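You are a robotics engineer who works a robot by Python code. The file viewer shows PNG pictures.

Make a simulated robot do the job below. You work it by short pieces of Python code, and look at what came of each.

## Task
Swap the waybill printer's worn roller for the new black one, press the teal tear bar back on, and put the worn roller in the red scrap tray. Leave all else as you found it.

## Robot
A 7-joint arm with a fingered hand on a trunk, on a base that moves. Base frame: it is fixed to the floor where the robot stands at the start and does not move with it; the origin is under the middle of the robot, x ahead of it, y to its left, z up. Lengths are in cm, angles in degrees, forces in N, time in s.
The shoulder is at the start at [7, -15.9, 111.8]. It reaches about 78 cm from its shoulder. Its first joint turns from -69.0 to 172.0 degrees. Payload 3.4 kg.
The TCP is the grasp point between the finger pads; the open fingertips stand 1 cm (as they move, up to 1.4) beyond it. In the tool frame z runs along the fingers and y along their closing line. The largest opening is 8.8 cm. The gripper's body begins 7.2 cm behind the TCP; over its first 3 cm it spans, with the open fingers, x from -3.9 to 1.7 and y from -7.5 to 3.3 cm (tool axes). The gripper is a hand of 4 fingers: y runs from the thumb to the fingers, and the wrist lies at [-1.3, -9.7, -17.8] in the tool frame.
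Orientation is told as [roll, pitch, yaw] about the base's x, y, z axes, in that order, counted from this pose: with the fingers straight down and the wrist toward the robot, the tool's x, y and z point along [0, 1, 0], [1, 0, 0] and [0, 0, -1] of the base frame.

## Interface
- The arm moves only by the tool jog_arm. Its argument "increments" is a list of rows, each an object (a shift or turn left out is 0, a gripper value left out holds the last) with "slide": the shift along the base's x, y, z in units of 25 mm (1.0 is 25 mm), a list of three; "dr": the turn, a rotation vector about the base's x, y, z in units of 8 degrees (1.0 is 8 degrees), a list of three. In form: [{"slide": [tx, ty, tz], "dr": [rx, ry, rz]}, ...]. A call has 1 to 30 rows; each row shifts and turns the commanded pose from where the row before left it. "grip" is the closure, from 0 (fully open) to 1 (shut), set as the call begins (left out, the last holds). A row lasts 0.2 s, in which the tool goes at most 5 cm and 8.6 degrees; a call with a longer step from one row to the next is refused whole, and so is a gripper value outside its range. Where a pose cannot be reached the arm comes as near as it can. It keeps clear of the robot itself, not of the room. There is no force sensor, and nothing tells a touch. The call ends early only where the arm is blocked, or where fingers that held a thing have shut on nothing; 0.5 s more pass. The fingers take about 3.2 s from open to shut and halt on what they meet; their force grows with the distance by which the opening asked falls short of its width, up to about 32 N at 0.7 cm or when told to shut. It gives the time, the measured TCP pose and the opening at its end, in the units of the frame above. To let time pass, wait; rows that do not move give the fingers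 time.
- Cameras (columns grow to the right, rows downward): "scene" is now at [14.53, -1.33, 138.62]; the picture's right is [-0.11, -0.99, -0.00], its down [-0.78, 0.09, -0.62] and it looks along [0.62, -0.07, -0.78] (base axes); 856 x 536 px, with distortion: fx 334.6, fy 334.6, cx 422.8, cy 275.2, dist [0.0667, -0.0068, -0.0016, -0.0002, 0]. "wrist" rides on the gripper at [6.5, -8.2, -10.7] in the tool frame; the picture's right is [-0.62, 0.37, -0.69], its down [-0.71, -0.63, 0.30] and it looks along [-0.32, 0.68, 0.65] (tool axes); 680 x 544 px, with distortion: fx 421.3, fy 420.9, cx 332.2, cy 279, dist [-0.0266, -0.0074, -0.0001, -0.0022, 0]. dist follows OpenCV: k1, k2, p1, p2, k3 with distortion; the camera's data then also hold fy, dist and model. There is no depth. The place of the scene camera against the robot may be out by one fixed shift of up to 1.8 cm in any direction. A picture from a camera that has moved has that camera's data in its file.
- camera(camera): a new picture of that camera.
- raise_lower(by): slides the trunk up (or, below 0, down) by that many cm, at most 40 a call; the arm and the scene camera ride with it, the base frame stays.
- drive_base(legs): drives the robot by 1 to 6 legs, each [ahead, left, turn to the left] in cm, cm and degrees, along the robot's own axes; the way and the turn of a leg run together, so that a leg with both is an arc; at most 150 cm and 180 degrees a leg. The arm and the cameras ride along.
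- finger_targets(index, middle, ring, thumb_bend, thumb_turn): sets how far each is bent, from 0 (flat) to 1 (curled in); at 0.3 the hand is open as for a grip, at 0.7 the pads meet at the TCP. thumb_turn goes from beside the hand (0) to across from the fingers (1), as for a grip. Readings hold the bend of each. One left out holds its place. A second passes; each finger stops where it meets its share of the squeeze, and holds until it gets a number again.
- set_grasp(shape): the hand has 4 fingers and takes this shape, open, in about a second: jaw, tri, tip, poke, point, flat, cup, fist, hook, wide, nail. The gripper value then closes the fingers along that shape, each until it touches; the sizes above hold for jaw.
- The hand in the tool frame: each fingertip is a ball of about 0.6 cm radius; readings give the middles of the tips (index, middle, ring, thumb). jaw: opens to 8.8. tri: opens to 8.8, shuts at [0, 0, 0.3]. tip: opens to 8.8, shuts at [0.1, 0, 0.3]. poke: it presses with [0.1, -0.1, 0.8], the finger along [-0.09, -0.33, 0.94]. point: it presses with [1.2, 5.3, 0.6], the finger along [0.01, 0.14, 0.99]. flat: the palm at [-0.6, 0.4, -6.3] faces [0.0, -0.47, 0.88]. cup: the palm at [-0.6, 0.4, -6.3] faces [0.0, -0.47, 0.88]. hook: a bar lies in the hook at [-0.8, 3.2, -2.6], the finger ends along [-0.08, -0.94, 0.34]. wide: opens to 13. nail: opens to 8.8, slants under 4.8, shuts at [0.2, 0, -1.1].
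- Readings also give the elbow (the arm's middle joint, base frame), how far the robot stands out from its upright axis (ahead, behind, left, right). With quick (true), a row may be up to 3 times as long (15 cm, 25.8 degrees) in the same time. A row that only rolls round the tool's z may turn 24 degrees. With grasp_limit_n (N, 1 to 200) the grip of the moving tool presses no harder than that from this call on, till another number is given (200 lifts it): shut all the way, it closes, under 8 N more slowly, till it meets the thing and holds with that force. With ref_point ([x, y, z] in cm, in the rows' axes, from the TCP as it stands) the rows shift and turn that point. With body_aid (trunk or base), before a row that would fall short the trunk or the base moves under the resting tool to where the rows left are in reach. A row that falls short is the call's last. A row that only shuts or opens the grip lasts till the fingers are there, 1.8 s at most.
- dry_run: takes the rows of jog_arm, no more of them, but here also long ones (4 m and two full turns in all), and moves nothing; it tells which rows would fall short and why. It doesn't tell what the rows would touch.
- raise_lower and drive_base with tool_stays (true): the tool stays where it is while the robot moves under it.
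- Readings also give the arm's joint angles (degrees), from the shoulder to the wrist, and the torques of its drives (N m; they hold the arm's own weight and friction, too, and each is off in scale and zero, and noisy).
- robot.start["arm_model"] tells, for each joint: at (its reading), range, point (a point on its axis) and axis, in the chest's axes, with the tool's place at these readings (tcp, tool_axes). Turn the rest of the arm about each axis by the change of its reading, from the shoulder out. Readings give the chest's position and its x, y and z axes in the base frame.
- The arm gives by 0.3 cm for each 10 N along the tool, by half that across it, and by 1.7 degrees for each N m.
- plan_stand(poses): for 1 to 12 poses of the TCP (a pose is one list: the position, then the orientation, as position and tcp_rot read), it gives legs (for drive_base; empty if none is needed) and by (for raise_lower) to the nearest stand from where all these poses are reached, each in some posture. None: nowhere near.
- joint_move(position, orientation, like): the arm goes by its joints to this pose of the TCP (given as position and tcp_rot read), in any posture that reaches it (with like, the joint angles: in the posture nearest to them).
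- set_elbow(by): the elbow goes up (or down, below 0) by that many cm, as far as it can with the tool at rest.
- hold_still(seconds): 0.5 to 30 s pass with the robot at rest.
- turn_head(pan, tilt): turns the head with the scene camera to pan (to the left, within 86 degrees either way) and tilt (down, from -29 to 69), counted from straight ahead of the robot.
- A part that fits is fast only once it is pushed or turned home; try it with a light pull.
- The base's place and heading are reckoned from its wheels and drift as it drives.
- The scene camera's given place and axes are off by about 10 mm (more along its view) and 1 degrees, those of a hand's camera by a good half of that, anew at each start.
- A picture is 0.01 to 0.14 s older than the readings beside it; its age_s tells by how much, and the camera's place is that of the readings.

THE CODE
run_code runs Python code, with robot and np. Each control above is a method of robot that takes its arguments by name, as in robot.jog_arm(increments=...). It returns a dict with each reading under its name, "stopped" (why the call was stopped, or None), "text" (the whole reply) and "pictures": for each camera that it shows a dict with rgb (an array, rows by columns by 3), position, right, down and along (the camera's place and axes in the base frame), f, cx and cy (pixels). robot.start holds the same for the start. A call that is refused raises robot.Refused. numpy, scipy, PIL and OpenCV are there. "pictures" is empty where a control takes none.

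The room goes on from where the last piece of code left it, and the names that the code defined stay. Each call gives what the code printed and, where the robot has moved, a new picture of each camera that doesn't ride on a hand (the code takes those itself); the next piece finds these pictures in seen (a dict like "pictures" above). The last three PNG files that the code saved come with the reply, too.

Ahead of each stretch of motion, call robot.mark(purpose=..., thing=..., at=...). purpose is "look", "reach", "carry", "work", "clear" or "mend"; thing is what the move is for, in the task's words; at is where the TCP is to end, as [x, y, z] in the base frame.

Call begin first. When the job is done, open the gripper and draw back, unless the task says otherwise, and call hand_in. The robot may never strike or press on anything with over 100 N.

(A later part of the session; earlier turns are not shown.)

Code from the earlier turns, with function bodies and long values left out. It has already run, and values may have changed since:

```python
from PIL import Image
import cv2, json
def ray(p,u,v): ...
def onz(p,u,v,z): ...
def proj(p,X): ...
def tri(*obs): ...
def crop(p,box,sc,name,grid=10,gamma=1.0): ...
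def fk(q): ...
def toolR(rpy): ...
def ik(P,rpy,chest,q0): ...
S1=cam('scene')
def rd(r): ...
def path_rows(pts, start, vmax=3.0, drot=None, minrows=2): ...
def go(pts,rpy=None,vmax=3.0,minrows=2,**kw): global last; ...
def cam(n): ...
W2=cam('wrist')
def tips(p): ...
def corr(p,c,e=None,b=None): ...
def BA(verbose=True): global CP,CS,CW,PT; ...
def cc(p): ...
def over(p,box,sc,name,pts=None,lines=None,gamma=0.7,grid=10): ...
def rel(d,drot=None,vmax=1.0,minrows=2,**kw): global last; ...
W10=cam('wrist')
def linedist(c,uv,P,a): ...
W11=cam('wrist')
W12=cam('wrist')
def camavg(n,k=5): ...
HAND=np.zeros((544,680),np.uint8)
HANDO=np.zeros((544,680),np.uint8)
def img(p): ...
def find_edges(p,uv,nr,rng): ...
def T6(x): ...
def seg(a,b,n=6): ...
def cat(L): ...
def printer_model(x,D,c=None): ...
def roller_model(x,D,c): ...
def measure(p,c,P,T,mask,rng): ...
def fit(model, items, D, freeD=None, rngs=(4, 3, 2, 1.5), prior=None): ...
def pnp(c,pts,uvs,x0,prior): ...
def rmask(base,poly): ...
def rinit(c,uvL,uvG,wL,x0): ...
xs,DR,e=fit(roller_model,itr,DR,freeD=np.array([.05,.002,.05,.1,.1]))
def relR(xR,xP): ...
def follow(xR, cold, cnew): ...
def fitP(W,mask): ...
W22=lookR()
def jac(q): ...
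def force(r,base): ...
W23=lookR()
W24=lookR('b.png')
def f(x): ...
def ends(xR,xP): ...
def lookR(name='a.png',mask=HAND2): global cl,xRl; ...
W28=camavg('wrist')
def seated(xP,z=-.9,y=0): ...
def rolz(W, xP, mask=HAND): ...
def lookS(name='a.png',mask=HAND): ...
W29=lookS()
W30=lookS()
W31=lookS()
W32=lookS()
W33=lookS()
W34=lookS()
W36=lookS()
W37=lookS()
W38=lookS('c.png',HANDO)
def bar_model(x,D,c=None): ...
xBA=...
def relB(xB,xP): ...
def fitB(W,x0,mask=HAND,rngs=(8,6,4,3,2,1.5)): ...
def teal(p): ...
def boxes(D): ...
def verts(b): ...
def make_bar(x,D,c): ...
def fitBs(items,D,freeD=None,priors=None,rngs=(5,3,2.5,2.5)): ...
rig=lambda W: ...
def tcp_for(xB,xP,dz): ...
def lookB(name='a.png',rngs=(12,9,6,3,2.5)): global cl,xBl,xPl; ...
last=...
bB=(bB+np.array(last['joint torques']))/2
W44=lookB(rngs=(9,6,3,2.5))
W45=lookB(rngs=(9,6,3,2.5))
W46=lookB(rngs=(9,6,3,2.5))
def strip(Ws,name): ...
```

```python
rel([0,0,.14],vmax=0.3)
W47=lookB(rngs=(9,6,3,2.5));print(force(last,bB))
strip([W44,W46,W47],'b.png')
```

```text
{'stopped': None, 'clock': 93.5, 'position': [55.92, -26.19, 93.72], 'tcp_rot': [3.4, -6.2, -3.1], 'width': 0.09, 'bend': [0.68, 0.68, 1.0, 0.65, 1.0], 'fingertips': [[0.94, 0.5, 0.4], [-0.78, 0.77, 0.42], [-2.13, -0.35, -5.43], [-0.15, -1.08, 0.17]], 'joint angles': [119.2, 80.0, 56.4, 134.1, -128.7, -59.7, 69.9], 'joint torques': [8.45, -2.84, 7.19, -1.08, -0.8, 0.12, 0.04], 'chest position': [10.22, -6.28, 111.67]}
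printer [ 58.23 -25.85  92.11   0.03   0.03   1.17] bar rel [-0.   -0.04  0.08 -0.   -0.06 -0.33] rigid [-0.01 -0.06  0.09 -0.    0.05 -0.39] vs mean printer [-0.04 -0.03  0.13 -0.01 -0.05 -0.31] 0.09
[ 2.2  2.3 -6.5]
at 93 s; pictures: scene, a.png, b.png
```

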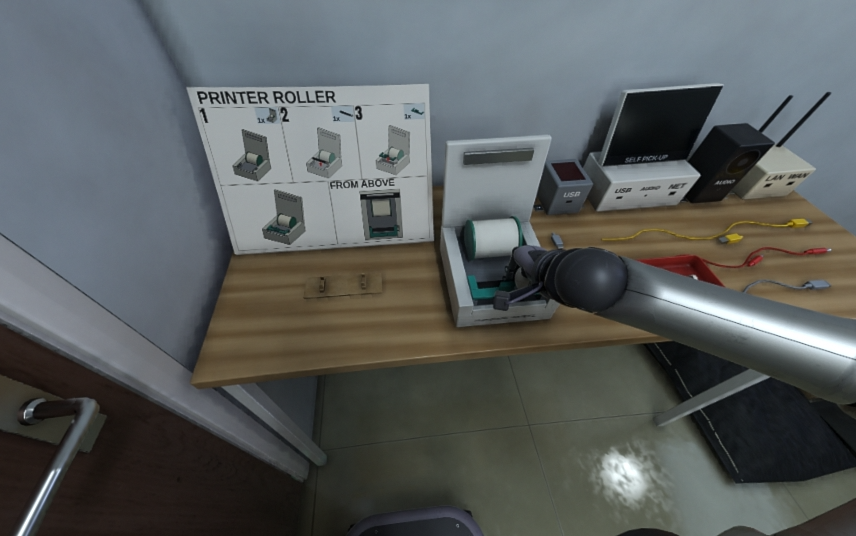

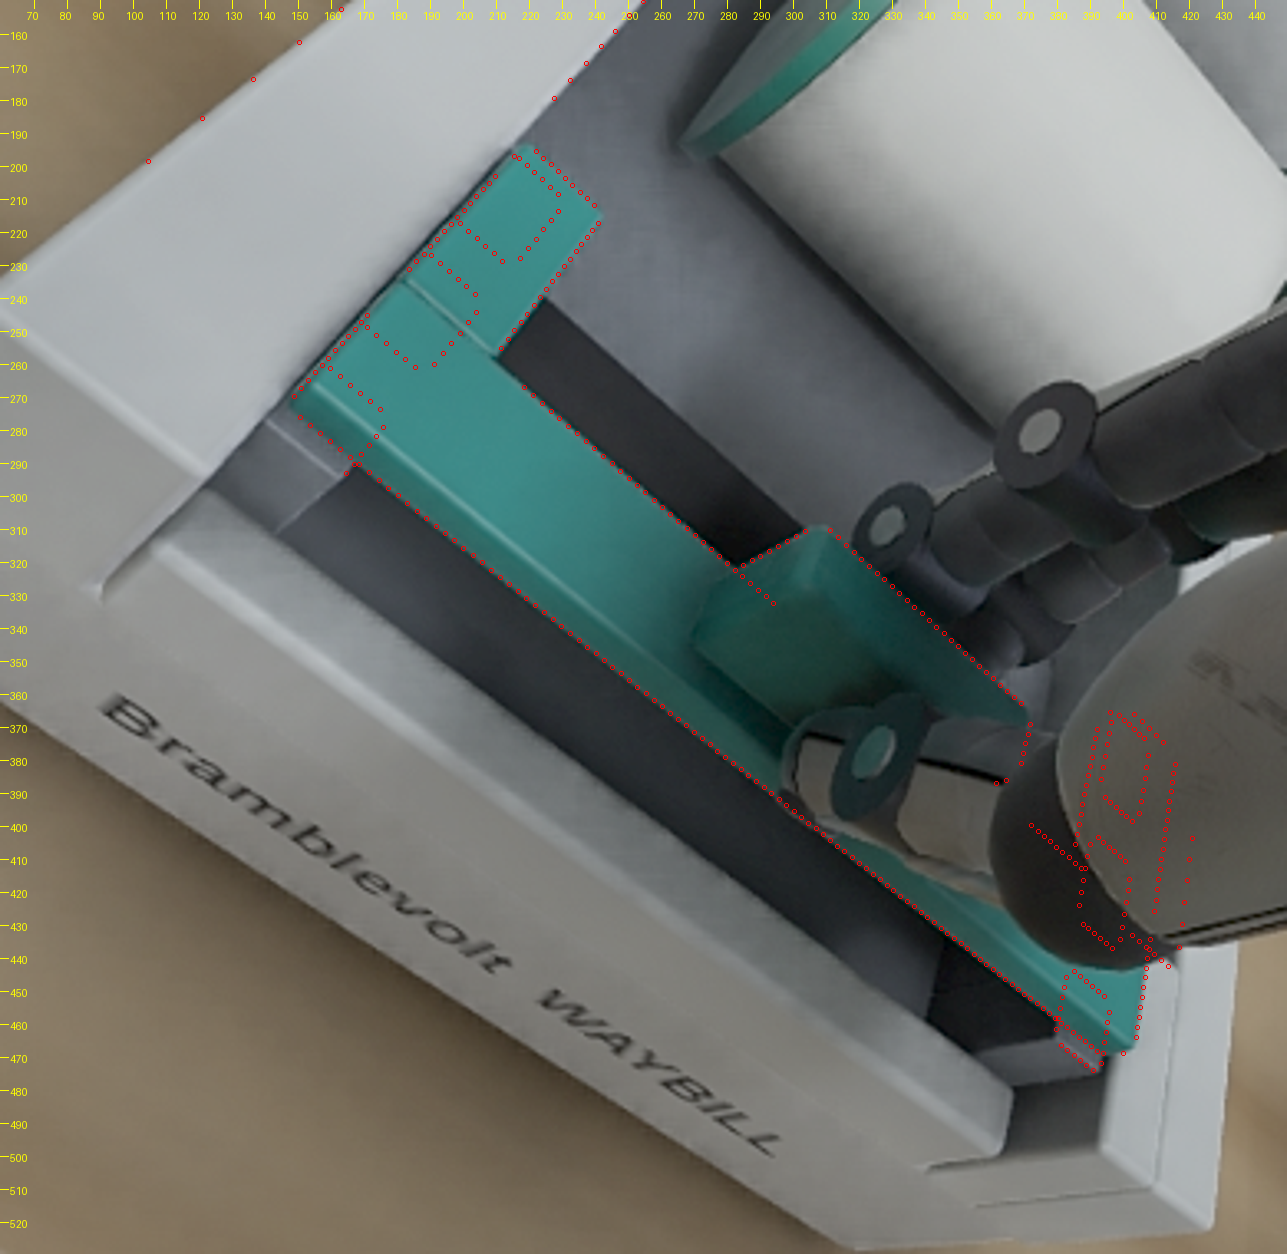

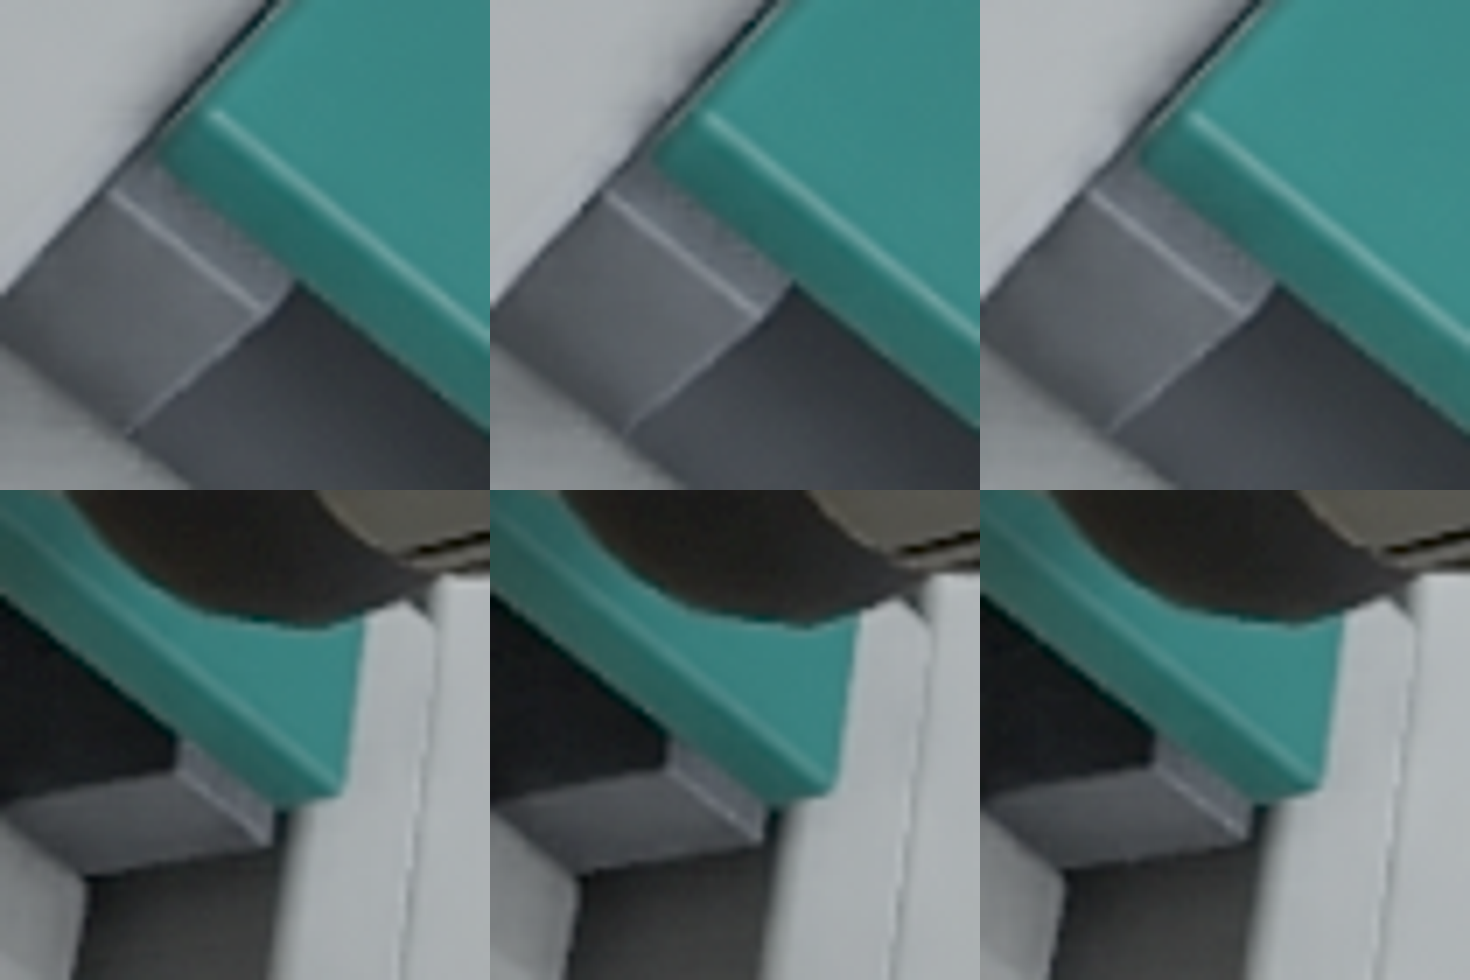

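```python
RMs=rmask(np.zeros_like(HAND),[(190,280),(245,232),(400,390),(420,460),(390,460)])
XP={}
for nm,W,m in (('W10',W10,HANDO),('W11',W11,HANDO),('W12',W12,HAND),('W22',W22,HAND),('W23',W23,HAND),('W24',W24,HAND),('W28',W28,HANDO),('W29',W29,HAND),('W30',W30,HAND),('W31',W31,HAND),('W32',W32,HAND),('W33',W33,HAND),('W34',W34,HAND),('W36',W36,HAND),('W37',W37,HAND),('W38',W38,HANDO)):
    xP=fitP(W,m);XP[nm]=xP;c=cc(W);z=rolz(W,xP,m);x=seated(xP,z[1],0);x[3]+=z[2]
    P,T=roller_model(x,DR,c);e,nr,ok=measure(W,c,P,T,m,3);R,t=T6(xP);out=[]
    for k in (np.r_[10:23],np.r_[48:61]):
        k=k[ok[k]];out.append(np.median([linedist(c,uv,R@[0,0,-.9]+t,R[:,1]) for uv in e[k]]))
    print(nm,np.round(out,3),'mid',round(np.mean(out),3),'rad',round(abs(out[0]-out[1])/2,3))
def rect(W,xP,c=None,y=-7.0,sc=110):
    R,t=T6(xP);c=c or cc(W)
    xx,zz=np.meshgrid(np.arange(-1.6,1.6,1/sc),np.arange(.9,-1.9,-1/sc))
    uv=proj(c,np.stack([xx.ravel(),np.full(xx.size,y),zz.ravel()],1)@R.T+t).reshape(*xx.shape,2).astype(np.float32)
    a=cv2.remap((255*(W['rgb']/255.)**.6).astype(np.uint8),uv[...,0],uv[...,1],cv2.INTER_CUBIC)
    for v in (-1,0,1): cv2.line(a,(int((v+1.6)*sc),0),(int((v+1.6)*sc),999),(255,0,0),1)
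    cv2.line(a,(0,int(.9*sc)),(999,int(.9*sc)),(255,0,0),1);return a
T_=[]
for nm in ['W2','W10','W12','W22','W23','W24','W28','W29','W30','W31','W32','W33','W34','W36','W37','W38']:
    a=rect(W2,xBA,CP['W2']) if nm=='W2' else rect(globals()[nm],XP[nm]);cv2.putText(a,nm,(5,25),0,.8,(255,255,0),2);T_.append(a)
Image.fromarray(np.vstack([np.hstack(T_[i:i+4]) for i in range(0,16,4)])).save('a.png')
```

```text
W10 [ 0.842 -0.955] mid -0.057 rad 0.898
W11 [ 0.86  -0.951] mid -0.046 rad 0.906
W12 [ 0.755 -1.065] mid -0.155 rad 0.91
W22 [ 0.886 -0.906] mid -0.01 rad 0.896
W23 [ 0.913 -0.871] mid 0.021 rad 0.892
W24 [ 0.892 -0.894] mid -0.001 rad 0.893
W28 [ 0.912 -0.876] mid 0.018 rad 0.894
W29 [ 0.916 -0.867] mid 0.024 rad 0.892
W30 [ 0.917 -0.866] mid 0.025 rad 0.891
W31 [ 0.918 -0.865] mid 0.026 rad 0.891
W32 [ 0.911 -0.881] mid 0.015 rad 0.896
W33 [ 0.908 -0.877] mid 0.016 rad 0.892
W34 [ 0.788 -1.008] mid -0.11 rad 0.898
W36 [ 0.907 -0.882] mid 0.012 rad 0.895
W37 [ 0.916 -0.867] mid 0.024 rad 0.891
W38 [ 0.912 -0.872] mid 0.02 rad 0.892
at 93 s; pictures: a.png
```

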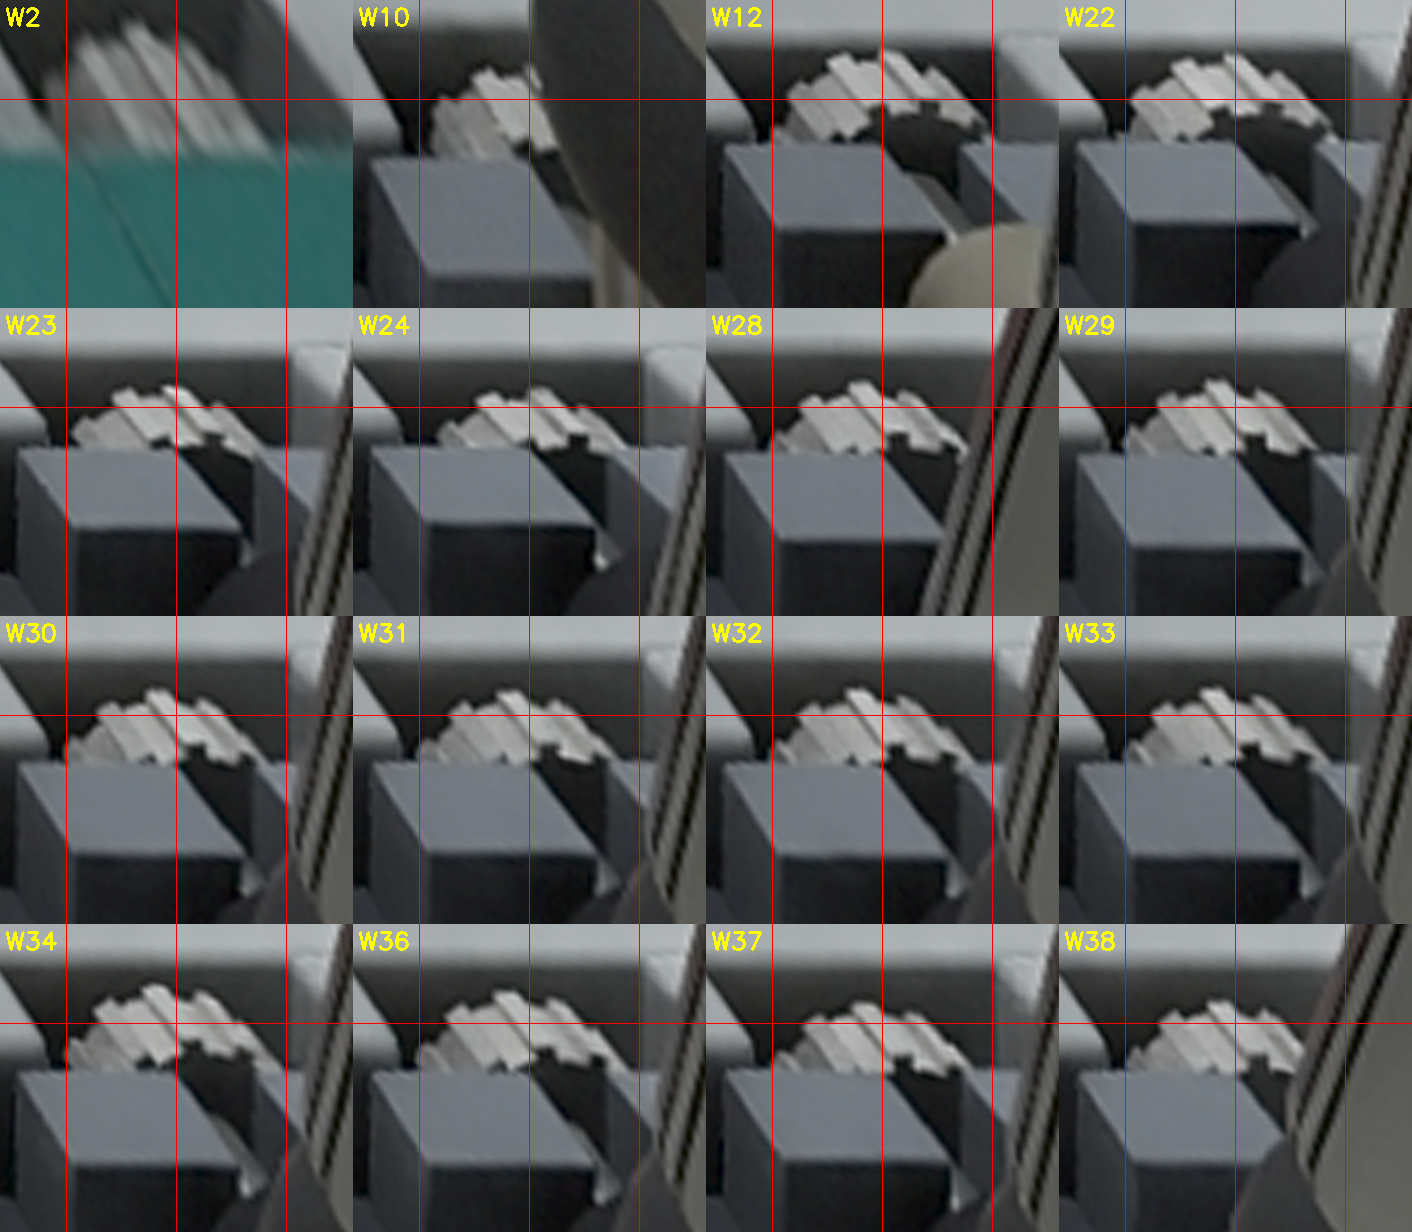

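```python
def rectz(W,xP,c,x0,x1,y0,y1,z=0,sc=100):
    R,t=T6(xP);yy,xx=np.meshgrid(np.arange(y1,y0,-1/sc),np.arange(x1,x0,-1/sc))
    uv=proj(c,np.stack([xx.ravel(),yy.ravel(),np.full(xx.size,z)],1)@R.T+t).reshape(*xx.shape,2).astype(np.float32)
    return cv2.remap(W['rgb'].astype(np.float32),uv[...,0],uv[...,1],cv2.INTER_CUBIC),xx[:,0],yy[0]
from scipy.ndimage import gaussian_filter1d as g1
T_=[]
for nm in ['W2','W3','W4','W5','W44','W45','W46','W47']:
    W=globals()[nm];c=CP[nm] if nm in CP else cc(W)
    a,xx,yy=rectz(W,xBA,c,-4.2,4,4,7.2)
    k=(yy>5.75)&(yy<6.25);lum=g1(a[:,k].mean((1,2)),1.5);tl=g1(((a[:,k,1]+a[:,k,2])/2-a[:,k,0]).mean(1),1.5);rr=g1(a[:,k,0].mean(1),1.5)
    def pk(v,lo,hi): m=(xx>lo)&(xx<hi);return xx[m][np.argmax(v[m])]
    post=pk(lum-g1(lum,10),-3.8,-3.3);bot=pk(np.abs(np.gradient(rr)),post+.15,post+.5);top=pk(lum-g1(lum,10),post+.45,post+.95);rear=pk(np.abs(np.gradient(rr)),1.4,2.4)
    k2=(yy>4.05)&(yy<4.8);r2=g1(a[:,k2].mean(1),1.5,axis=0);rol=pk(np.linalg.norm(np.gradient(r2,axis=0),axis=1),0,1.2)
    print(nm,'post',round(post,2),'bar bottom',round(bot-post,2),'top',round(top-post,2),'rear',round(rear-post,2),'roller sil',round(rol-post,2),end=' ')
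    o=T6(xBA)[0].T@(c['position']-xBA[:3]);o[0]-=post+3.47
    s1=(-3.1-o[0])/o[2];s2=(1.6-o[0])/o[2];xr_=rol-post-3.47;s3=(xr_-o[0])/o[2]
    print('| slope',round(s1,2),'top@0.45',round(top-post-.45*s1,2),'rear@0.45',round(rear-post-.45*s2,2),'roller dist',round((xr_+.9*s3)/np.hypot(1,s3),3))
    T_.append((255*(np.clip(a,0,255)/255)**.6).astype(np.uint8))
Image.fromarray(np.vstack([np.hstack(T_[:4]),np.hstack(T_[4:])])).save('a.png')
```

```text
W2 post -3.45 bar bottom 0.49 top 0.53 rear 5.29 roller sil 3.96 | slope 0.48 top@0.45 0.31 rear@0.45 4.97 roller dist 0.903
W3 post -3.39 bar bottom 0.49 top 0.53 rear 5.29 roller sil 3.88 | slope 0.49 top@0.45 0.31 rear@0.45 4.93 roller dist 0.86
W4 post -3.46 bar bottom 0.25 top 0.6 rear 5.54 roller sil 3.85 | slope 0.61 top@0.45 0.33 rear@0.45 5.1 roller dist 0.88
W5 post -3.6 bar bottom 0.24 top 0.59 rear 5.35 roller sil 3.83 | slope 0.6 top@0.45 0.32 rear@0.45 4.91 roller dist 0.864
W44 post -3.44 bar bottom 0.27 top 0.7 rear 5.5 roller sil 3.76 | slope 0.71 top@0.45 0.38 rear@0.45 5.0 roller dist 0.84
W45 post -3.44 bar bottom 0.27 top 0.7 rear 5.53 roller sil 3.76 | slope 0.72 top@0.45 0.38 rear@0.45 5.03 roller dist 0.842
W46 post -3.39 bar bottom 0.28 top 0.7 rear 5.56 roller sil 3.8 | slope 0.71 top@0.45 0.38 rear@0.45 5.07 roller dist 0.867
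W47 post -3.39 bar bottom 0.27 top 0.7 rear 5.69 roller sil 3.8 | slope 0.7 top@0.45 0.38 rear@0.45 5.2 roller dist 0.866
at 93 s; pictures: a.png
```

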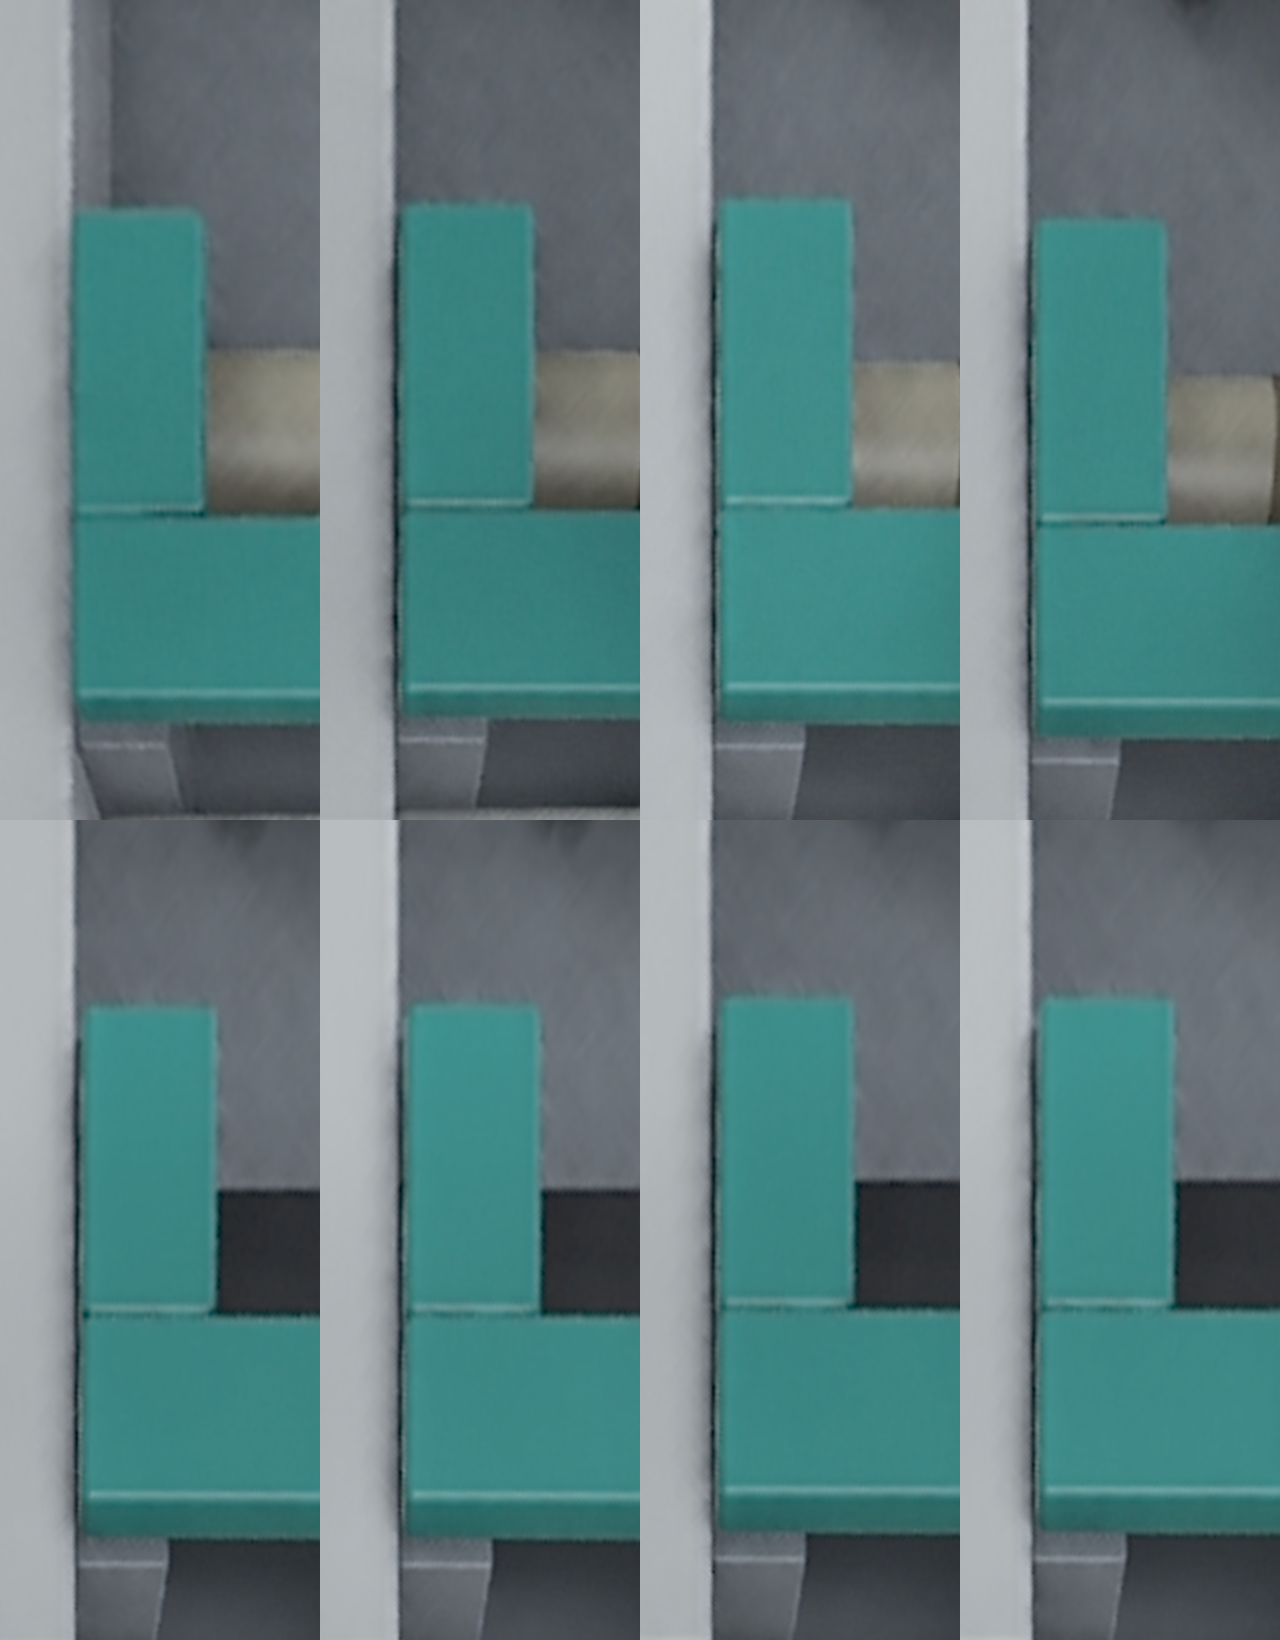

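```python
robot.mark(purpose='clear',thing='teal tear bar',at=[50,-33,104])
last=robot.jog_arm(increments=[{'slide':[0,0,-.1]}])
last=robot.jog_arm(increments=[{},{},{},{}],grip=0.5);rd(last)
assert last['width']>3
go([[55.6,-26.2,99],[50,-33,104]],[0,0,0],vmax=2.2,grip=0.0)
W48=camavg('wrist');S48=camavg('scene')
crop(W48,(0,60,380,440),3.4,'a.png',0,0.7)
crop(S48,(290,200,760,350),3,'b.png',0,0.8)
crop(S1,(290,200,760,350),3,'c.png',0,0.8)
```

```text
{'stopped': None, 'clock': 95.8, 'position': [55.96, -26.19, 93.67], 'tcp_rot': [3.2, -6.4, -3.1], 'width': 4.41, 'bend': [0.5, 0.5, 0.95, 0.5, 1.0], 'fingertips': [[0.79, 2.77, 0.29], [-0.72, 2.82, 0.39], [-2.08, -0.65, -4.78], [0.07, -2.85, 0.23]], 'joint angles': [119.1, 79.7, 56.3, 134.0, -129.0, -59.6, 70.1], 'joint torques': [6.31, -2.65, 5.39, -0.35, -0.32, 0.22, 0.02], 'chest position': [10.04, -6.24, 111.67]}
{'stopped': None, 'clock': 98.5, 'position': [49.9, -33.09, 104.07], 'tcp_rot': [-0.1, 0.3, 0.0], 'width': 8.77, 'bend': [0.3, 0.3, 0.95, 0.33, 0.97], 'fingertips': [[0.84, 5.0, 0.17], [-0.69, 4.98, 0.27], [-2.08, -0.65, -4.78], [-0.03, -5.03, 0.13]], 'joint angles': [136.5, 95.2, 68.3, 133.2, -99.2, -82.0, 38.9], 'joint torques': [4.7, -5.65, 5.11, -0.82, -0.13, 0.26, 0.05], 'chest position': [10.02, -6.25, 111.67]}
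at 98 s; pictures: scene, a.png, b.png, c.png
```

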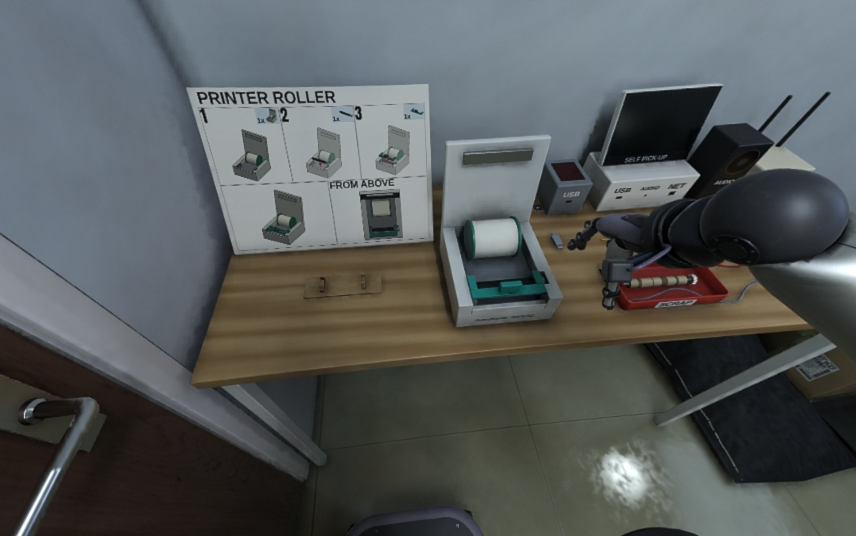

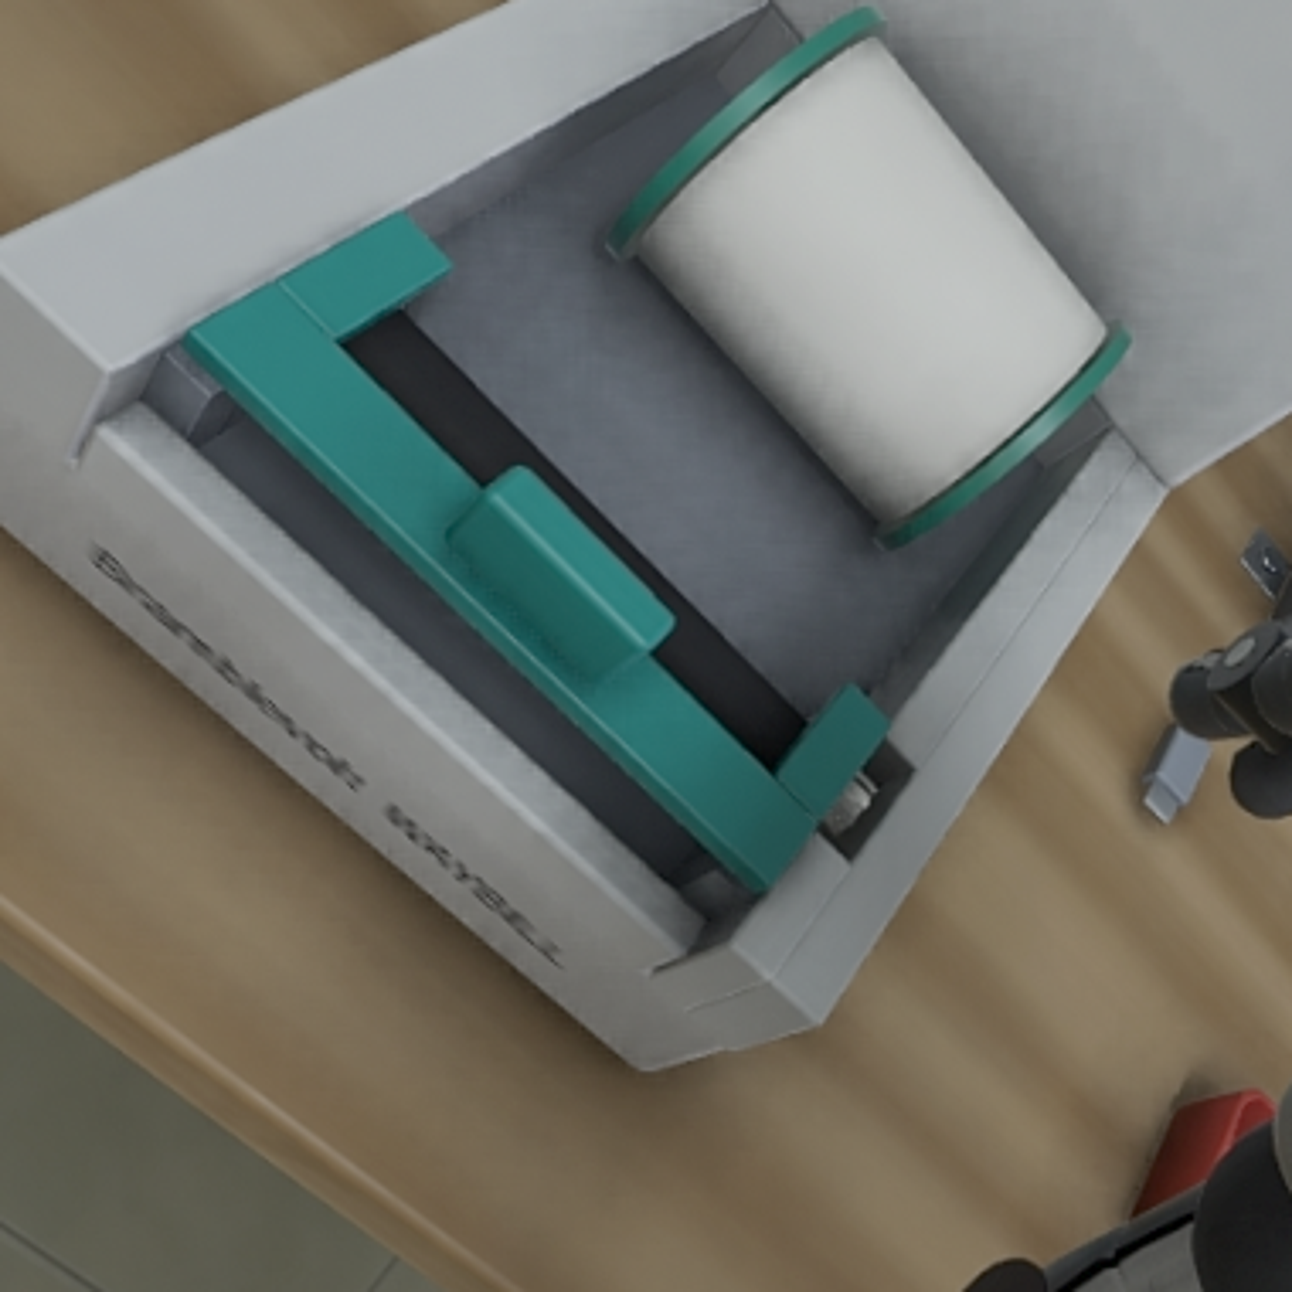

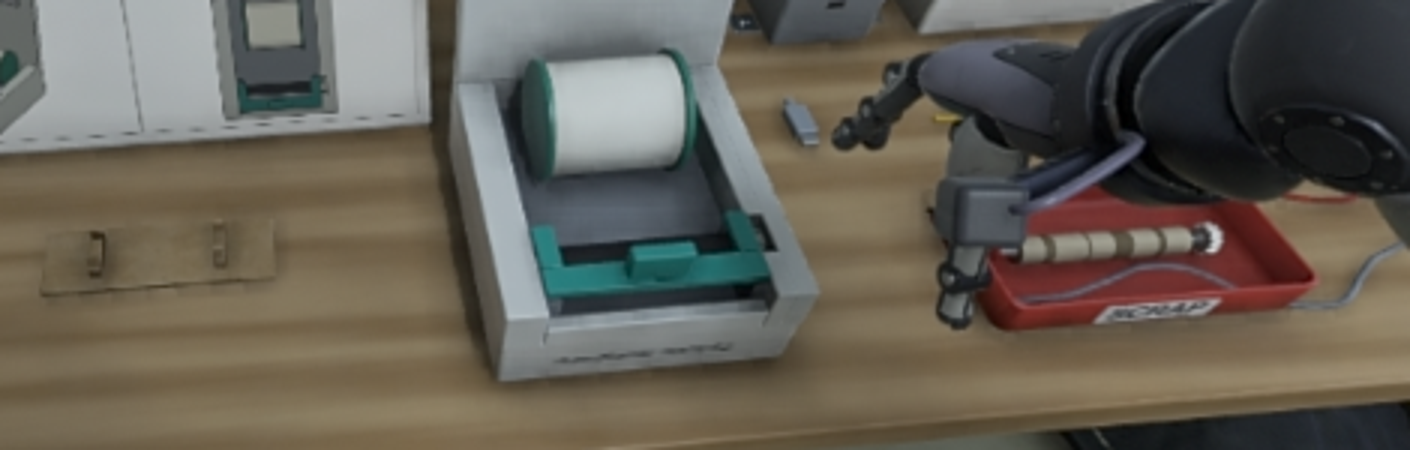

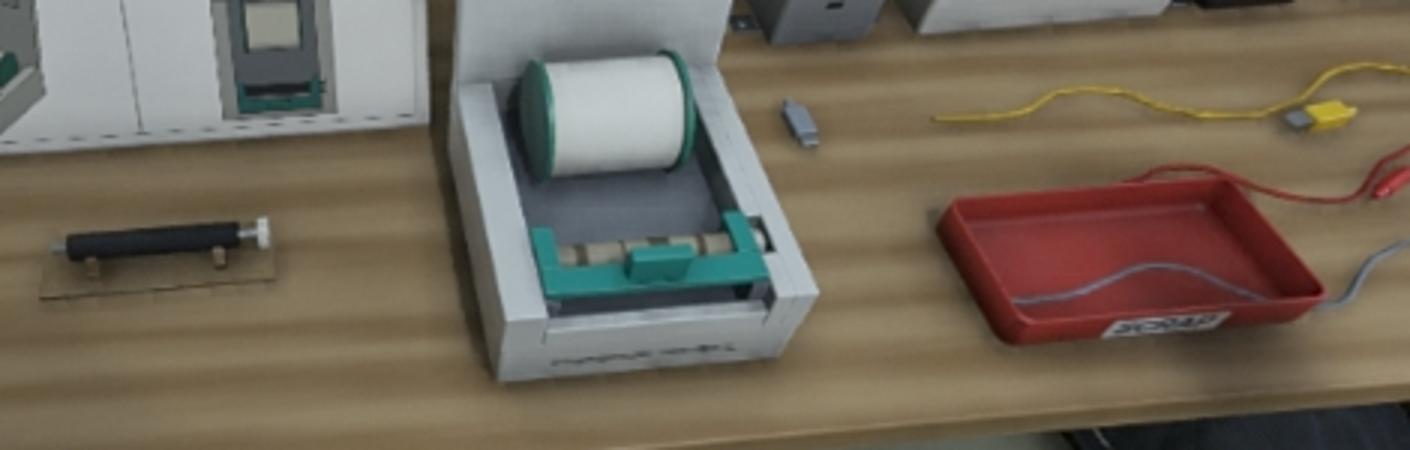

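Request:
hand_in()

```text
Handed in.
```

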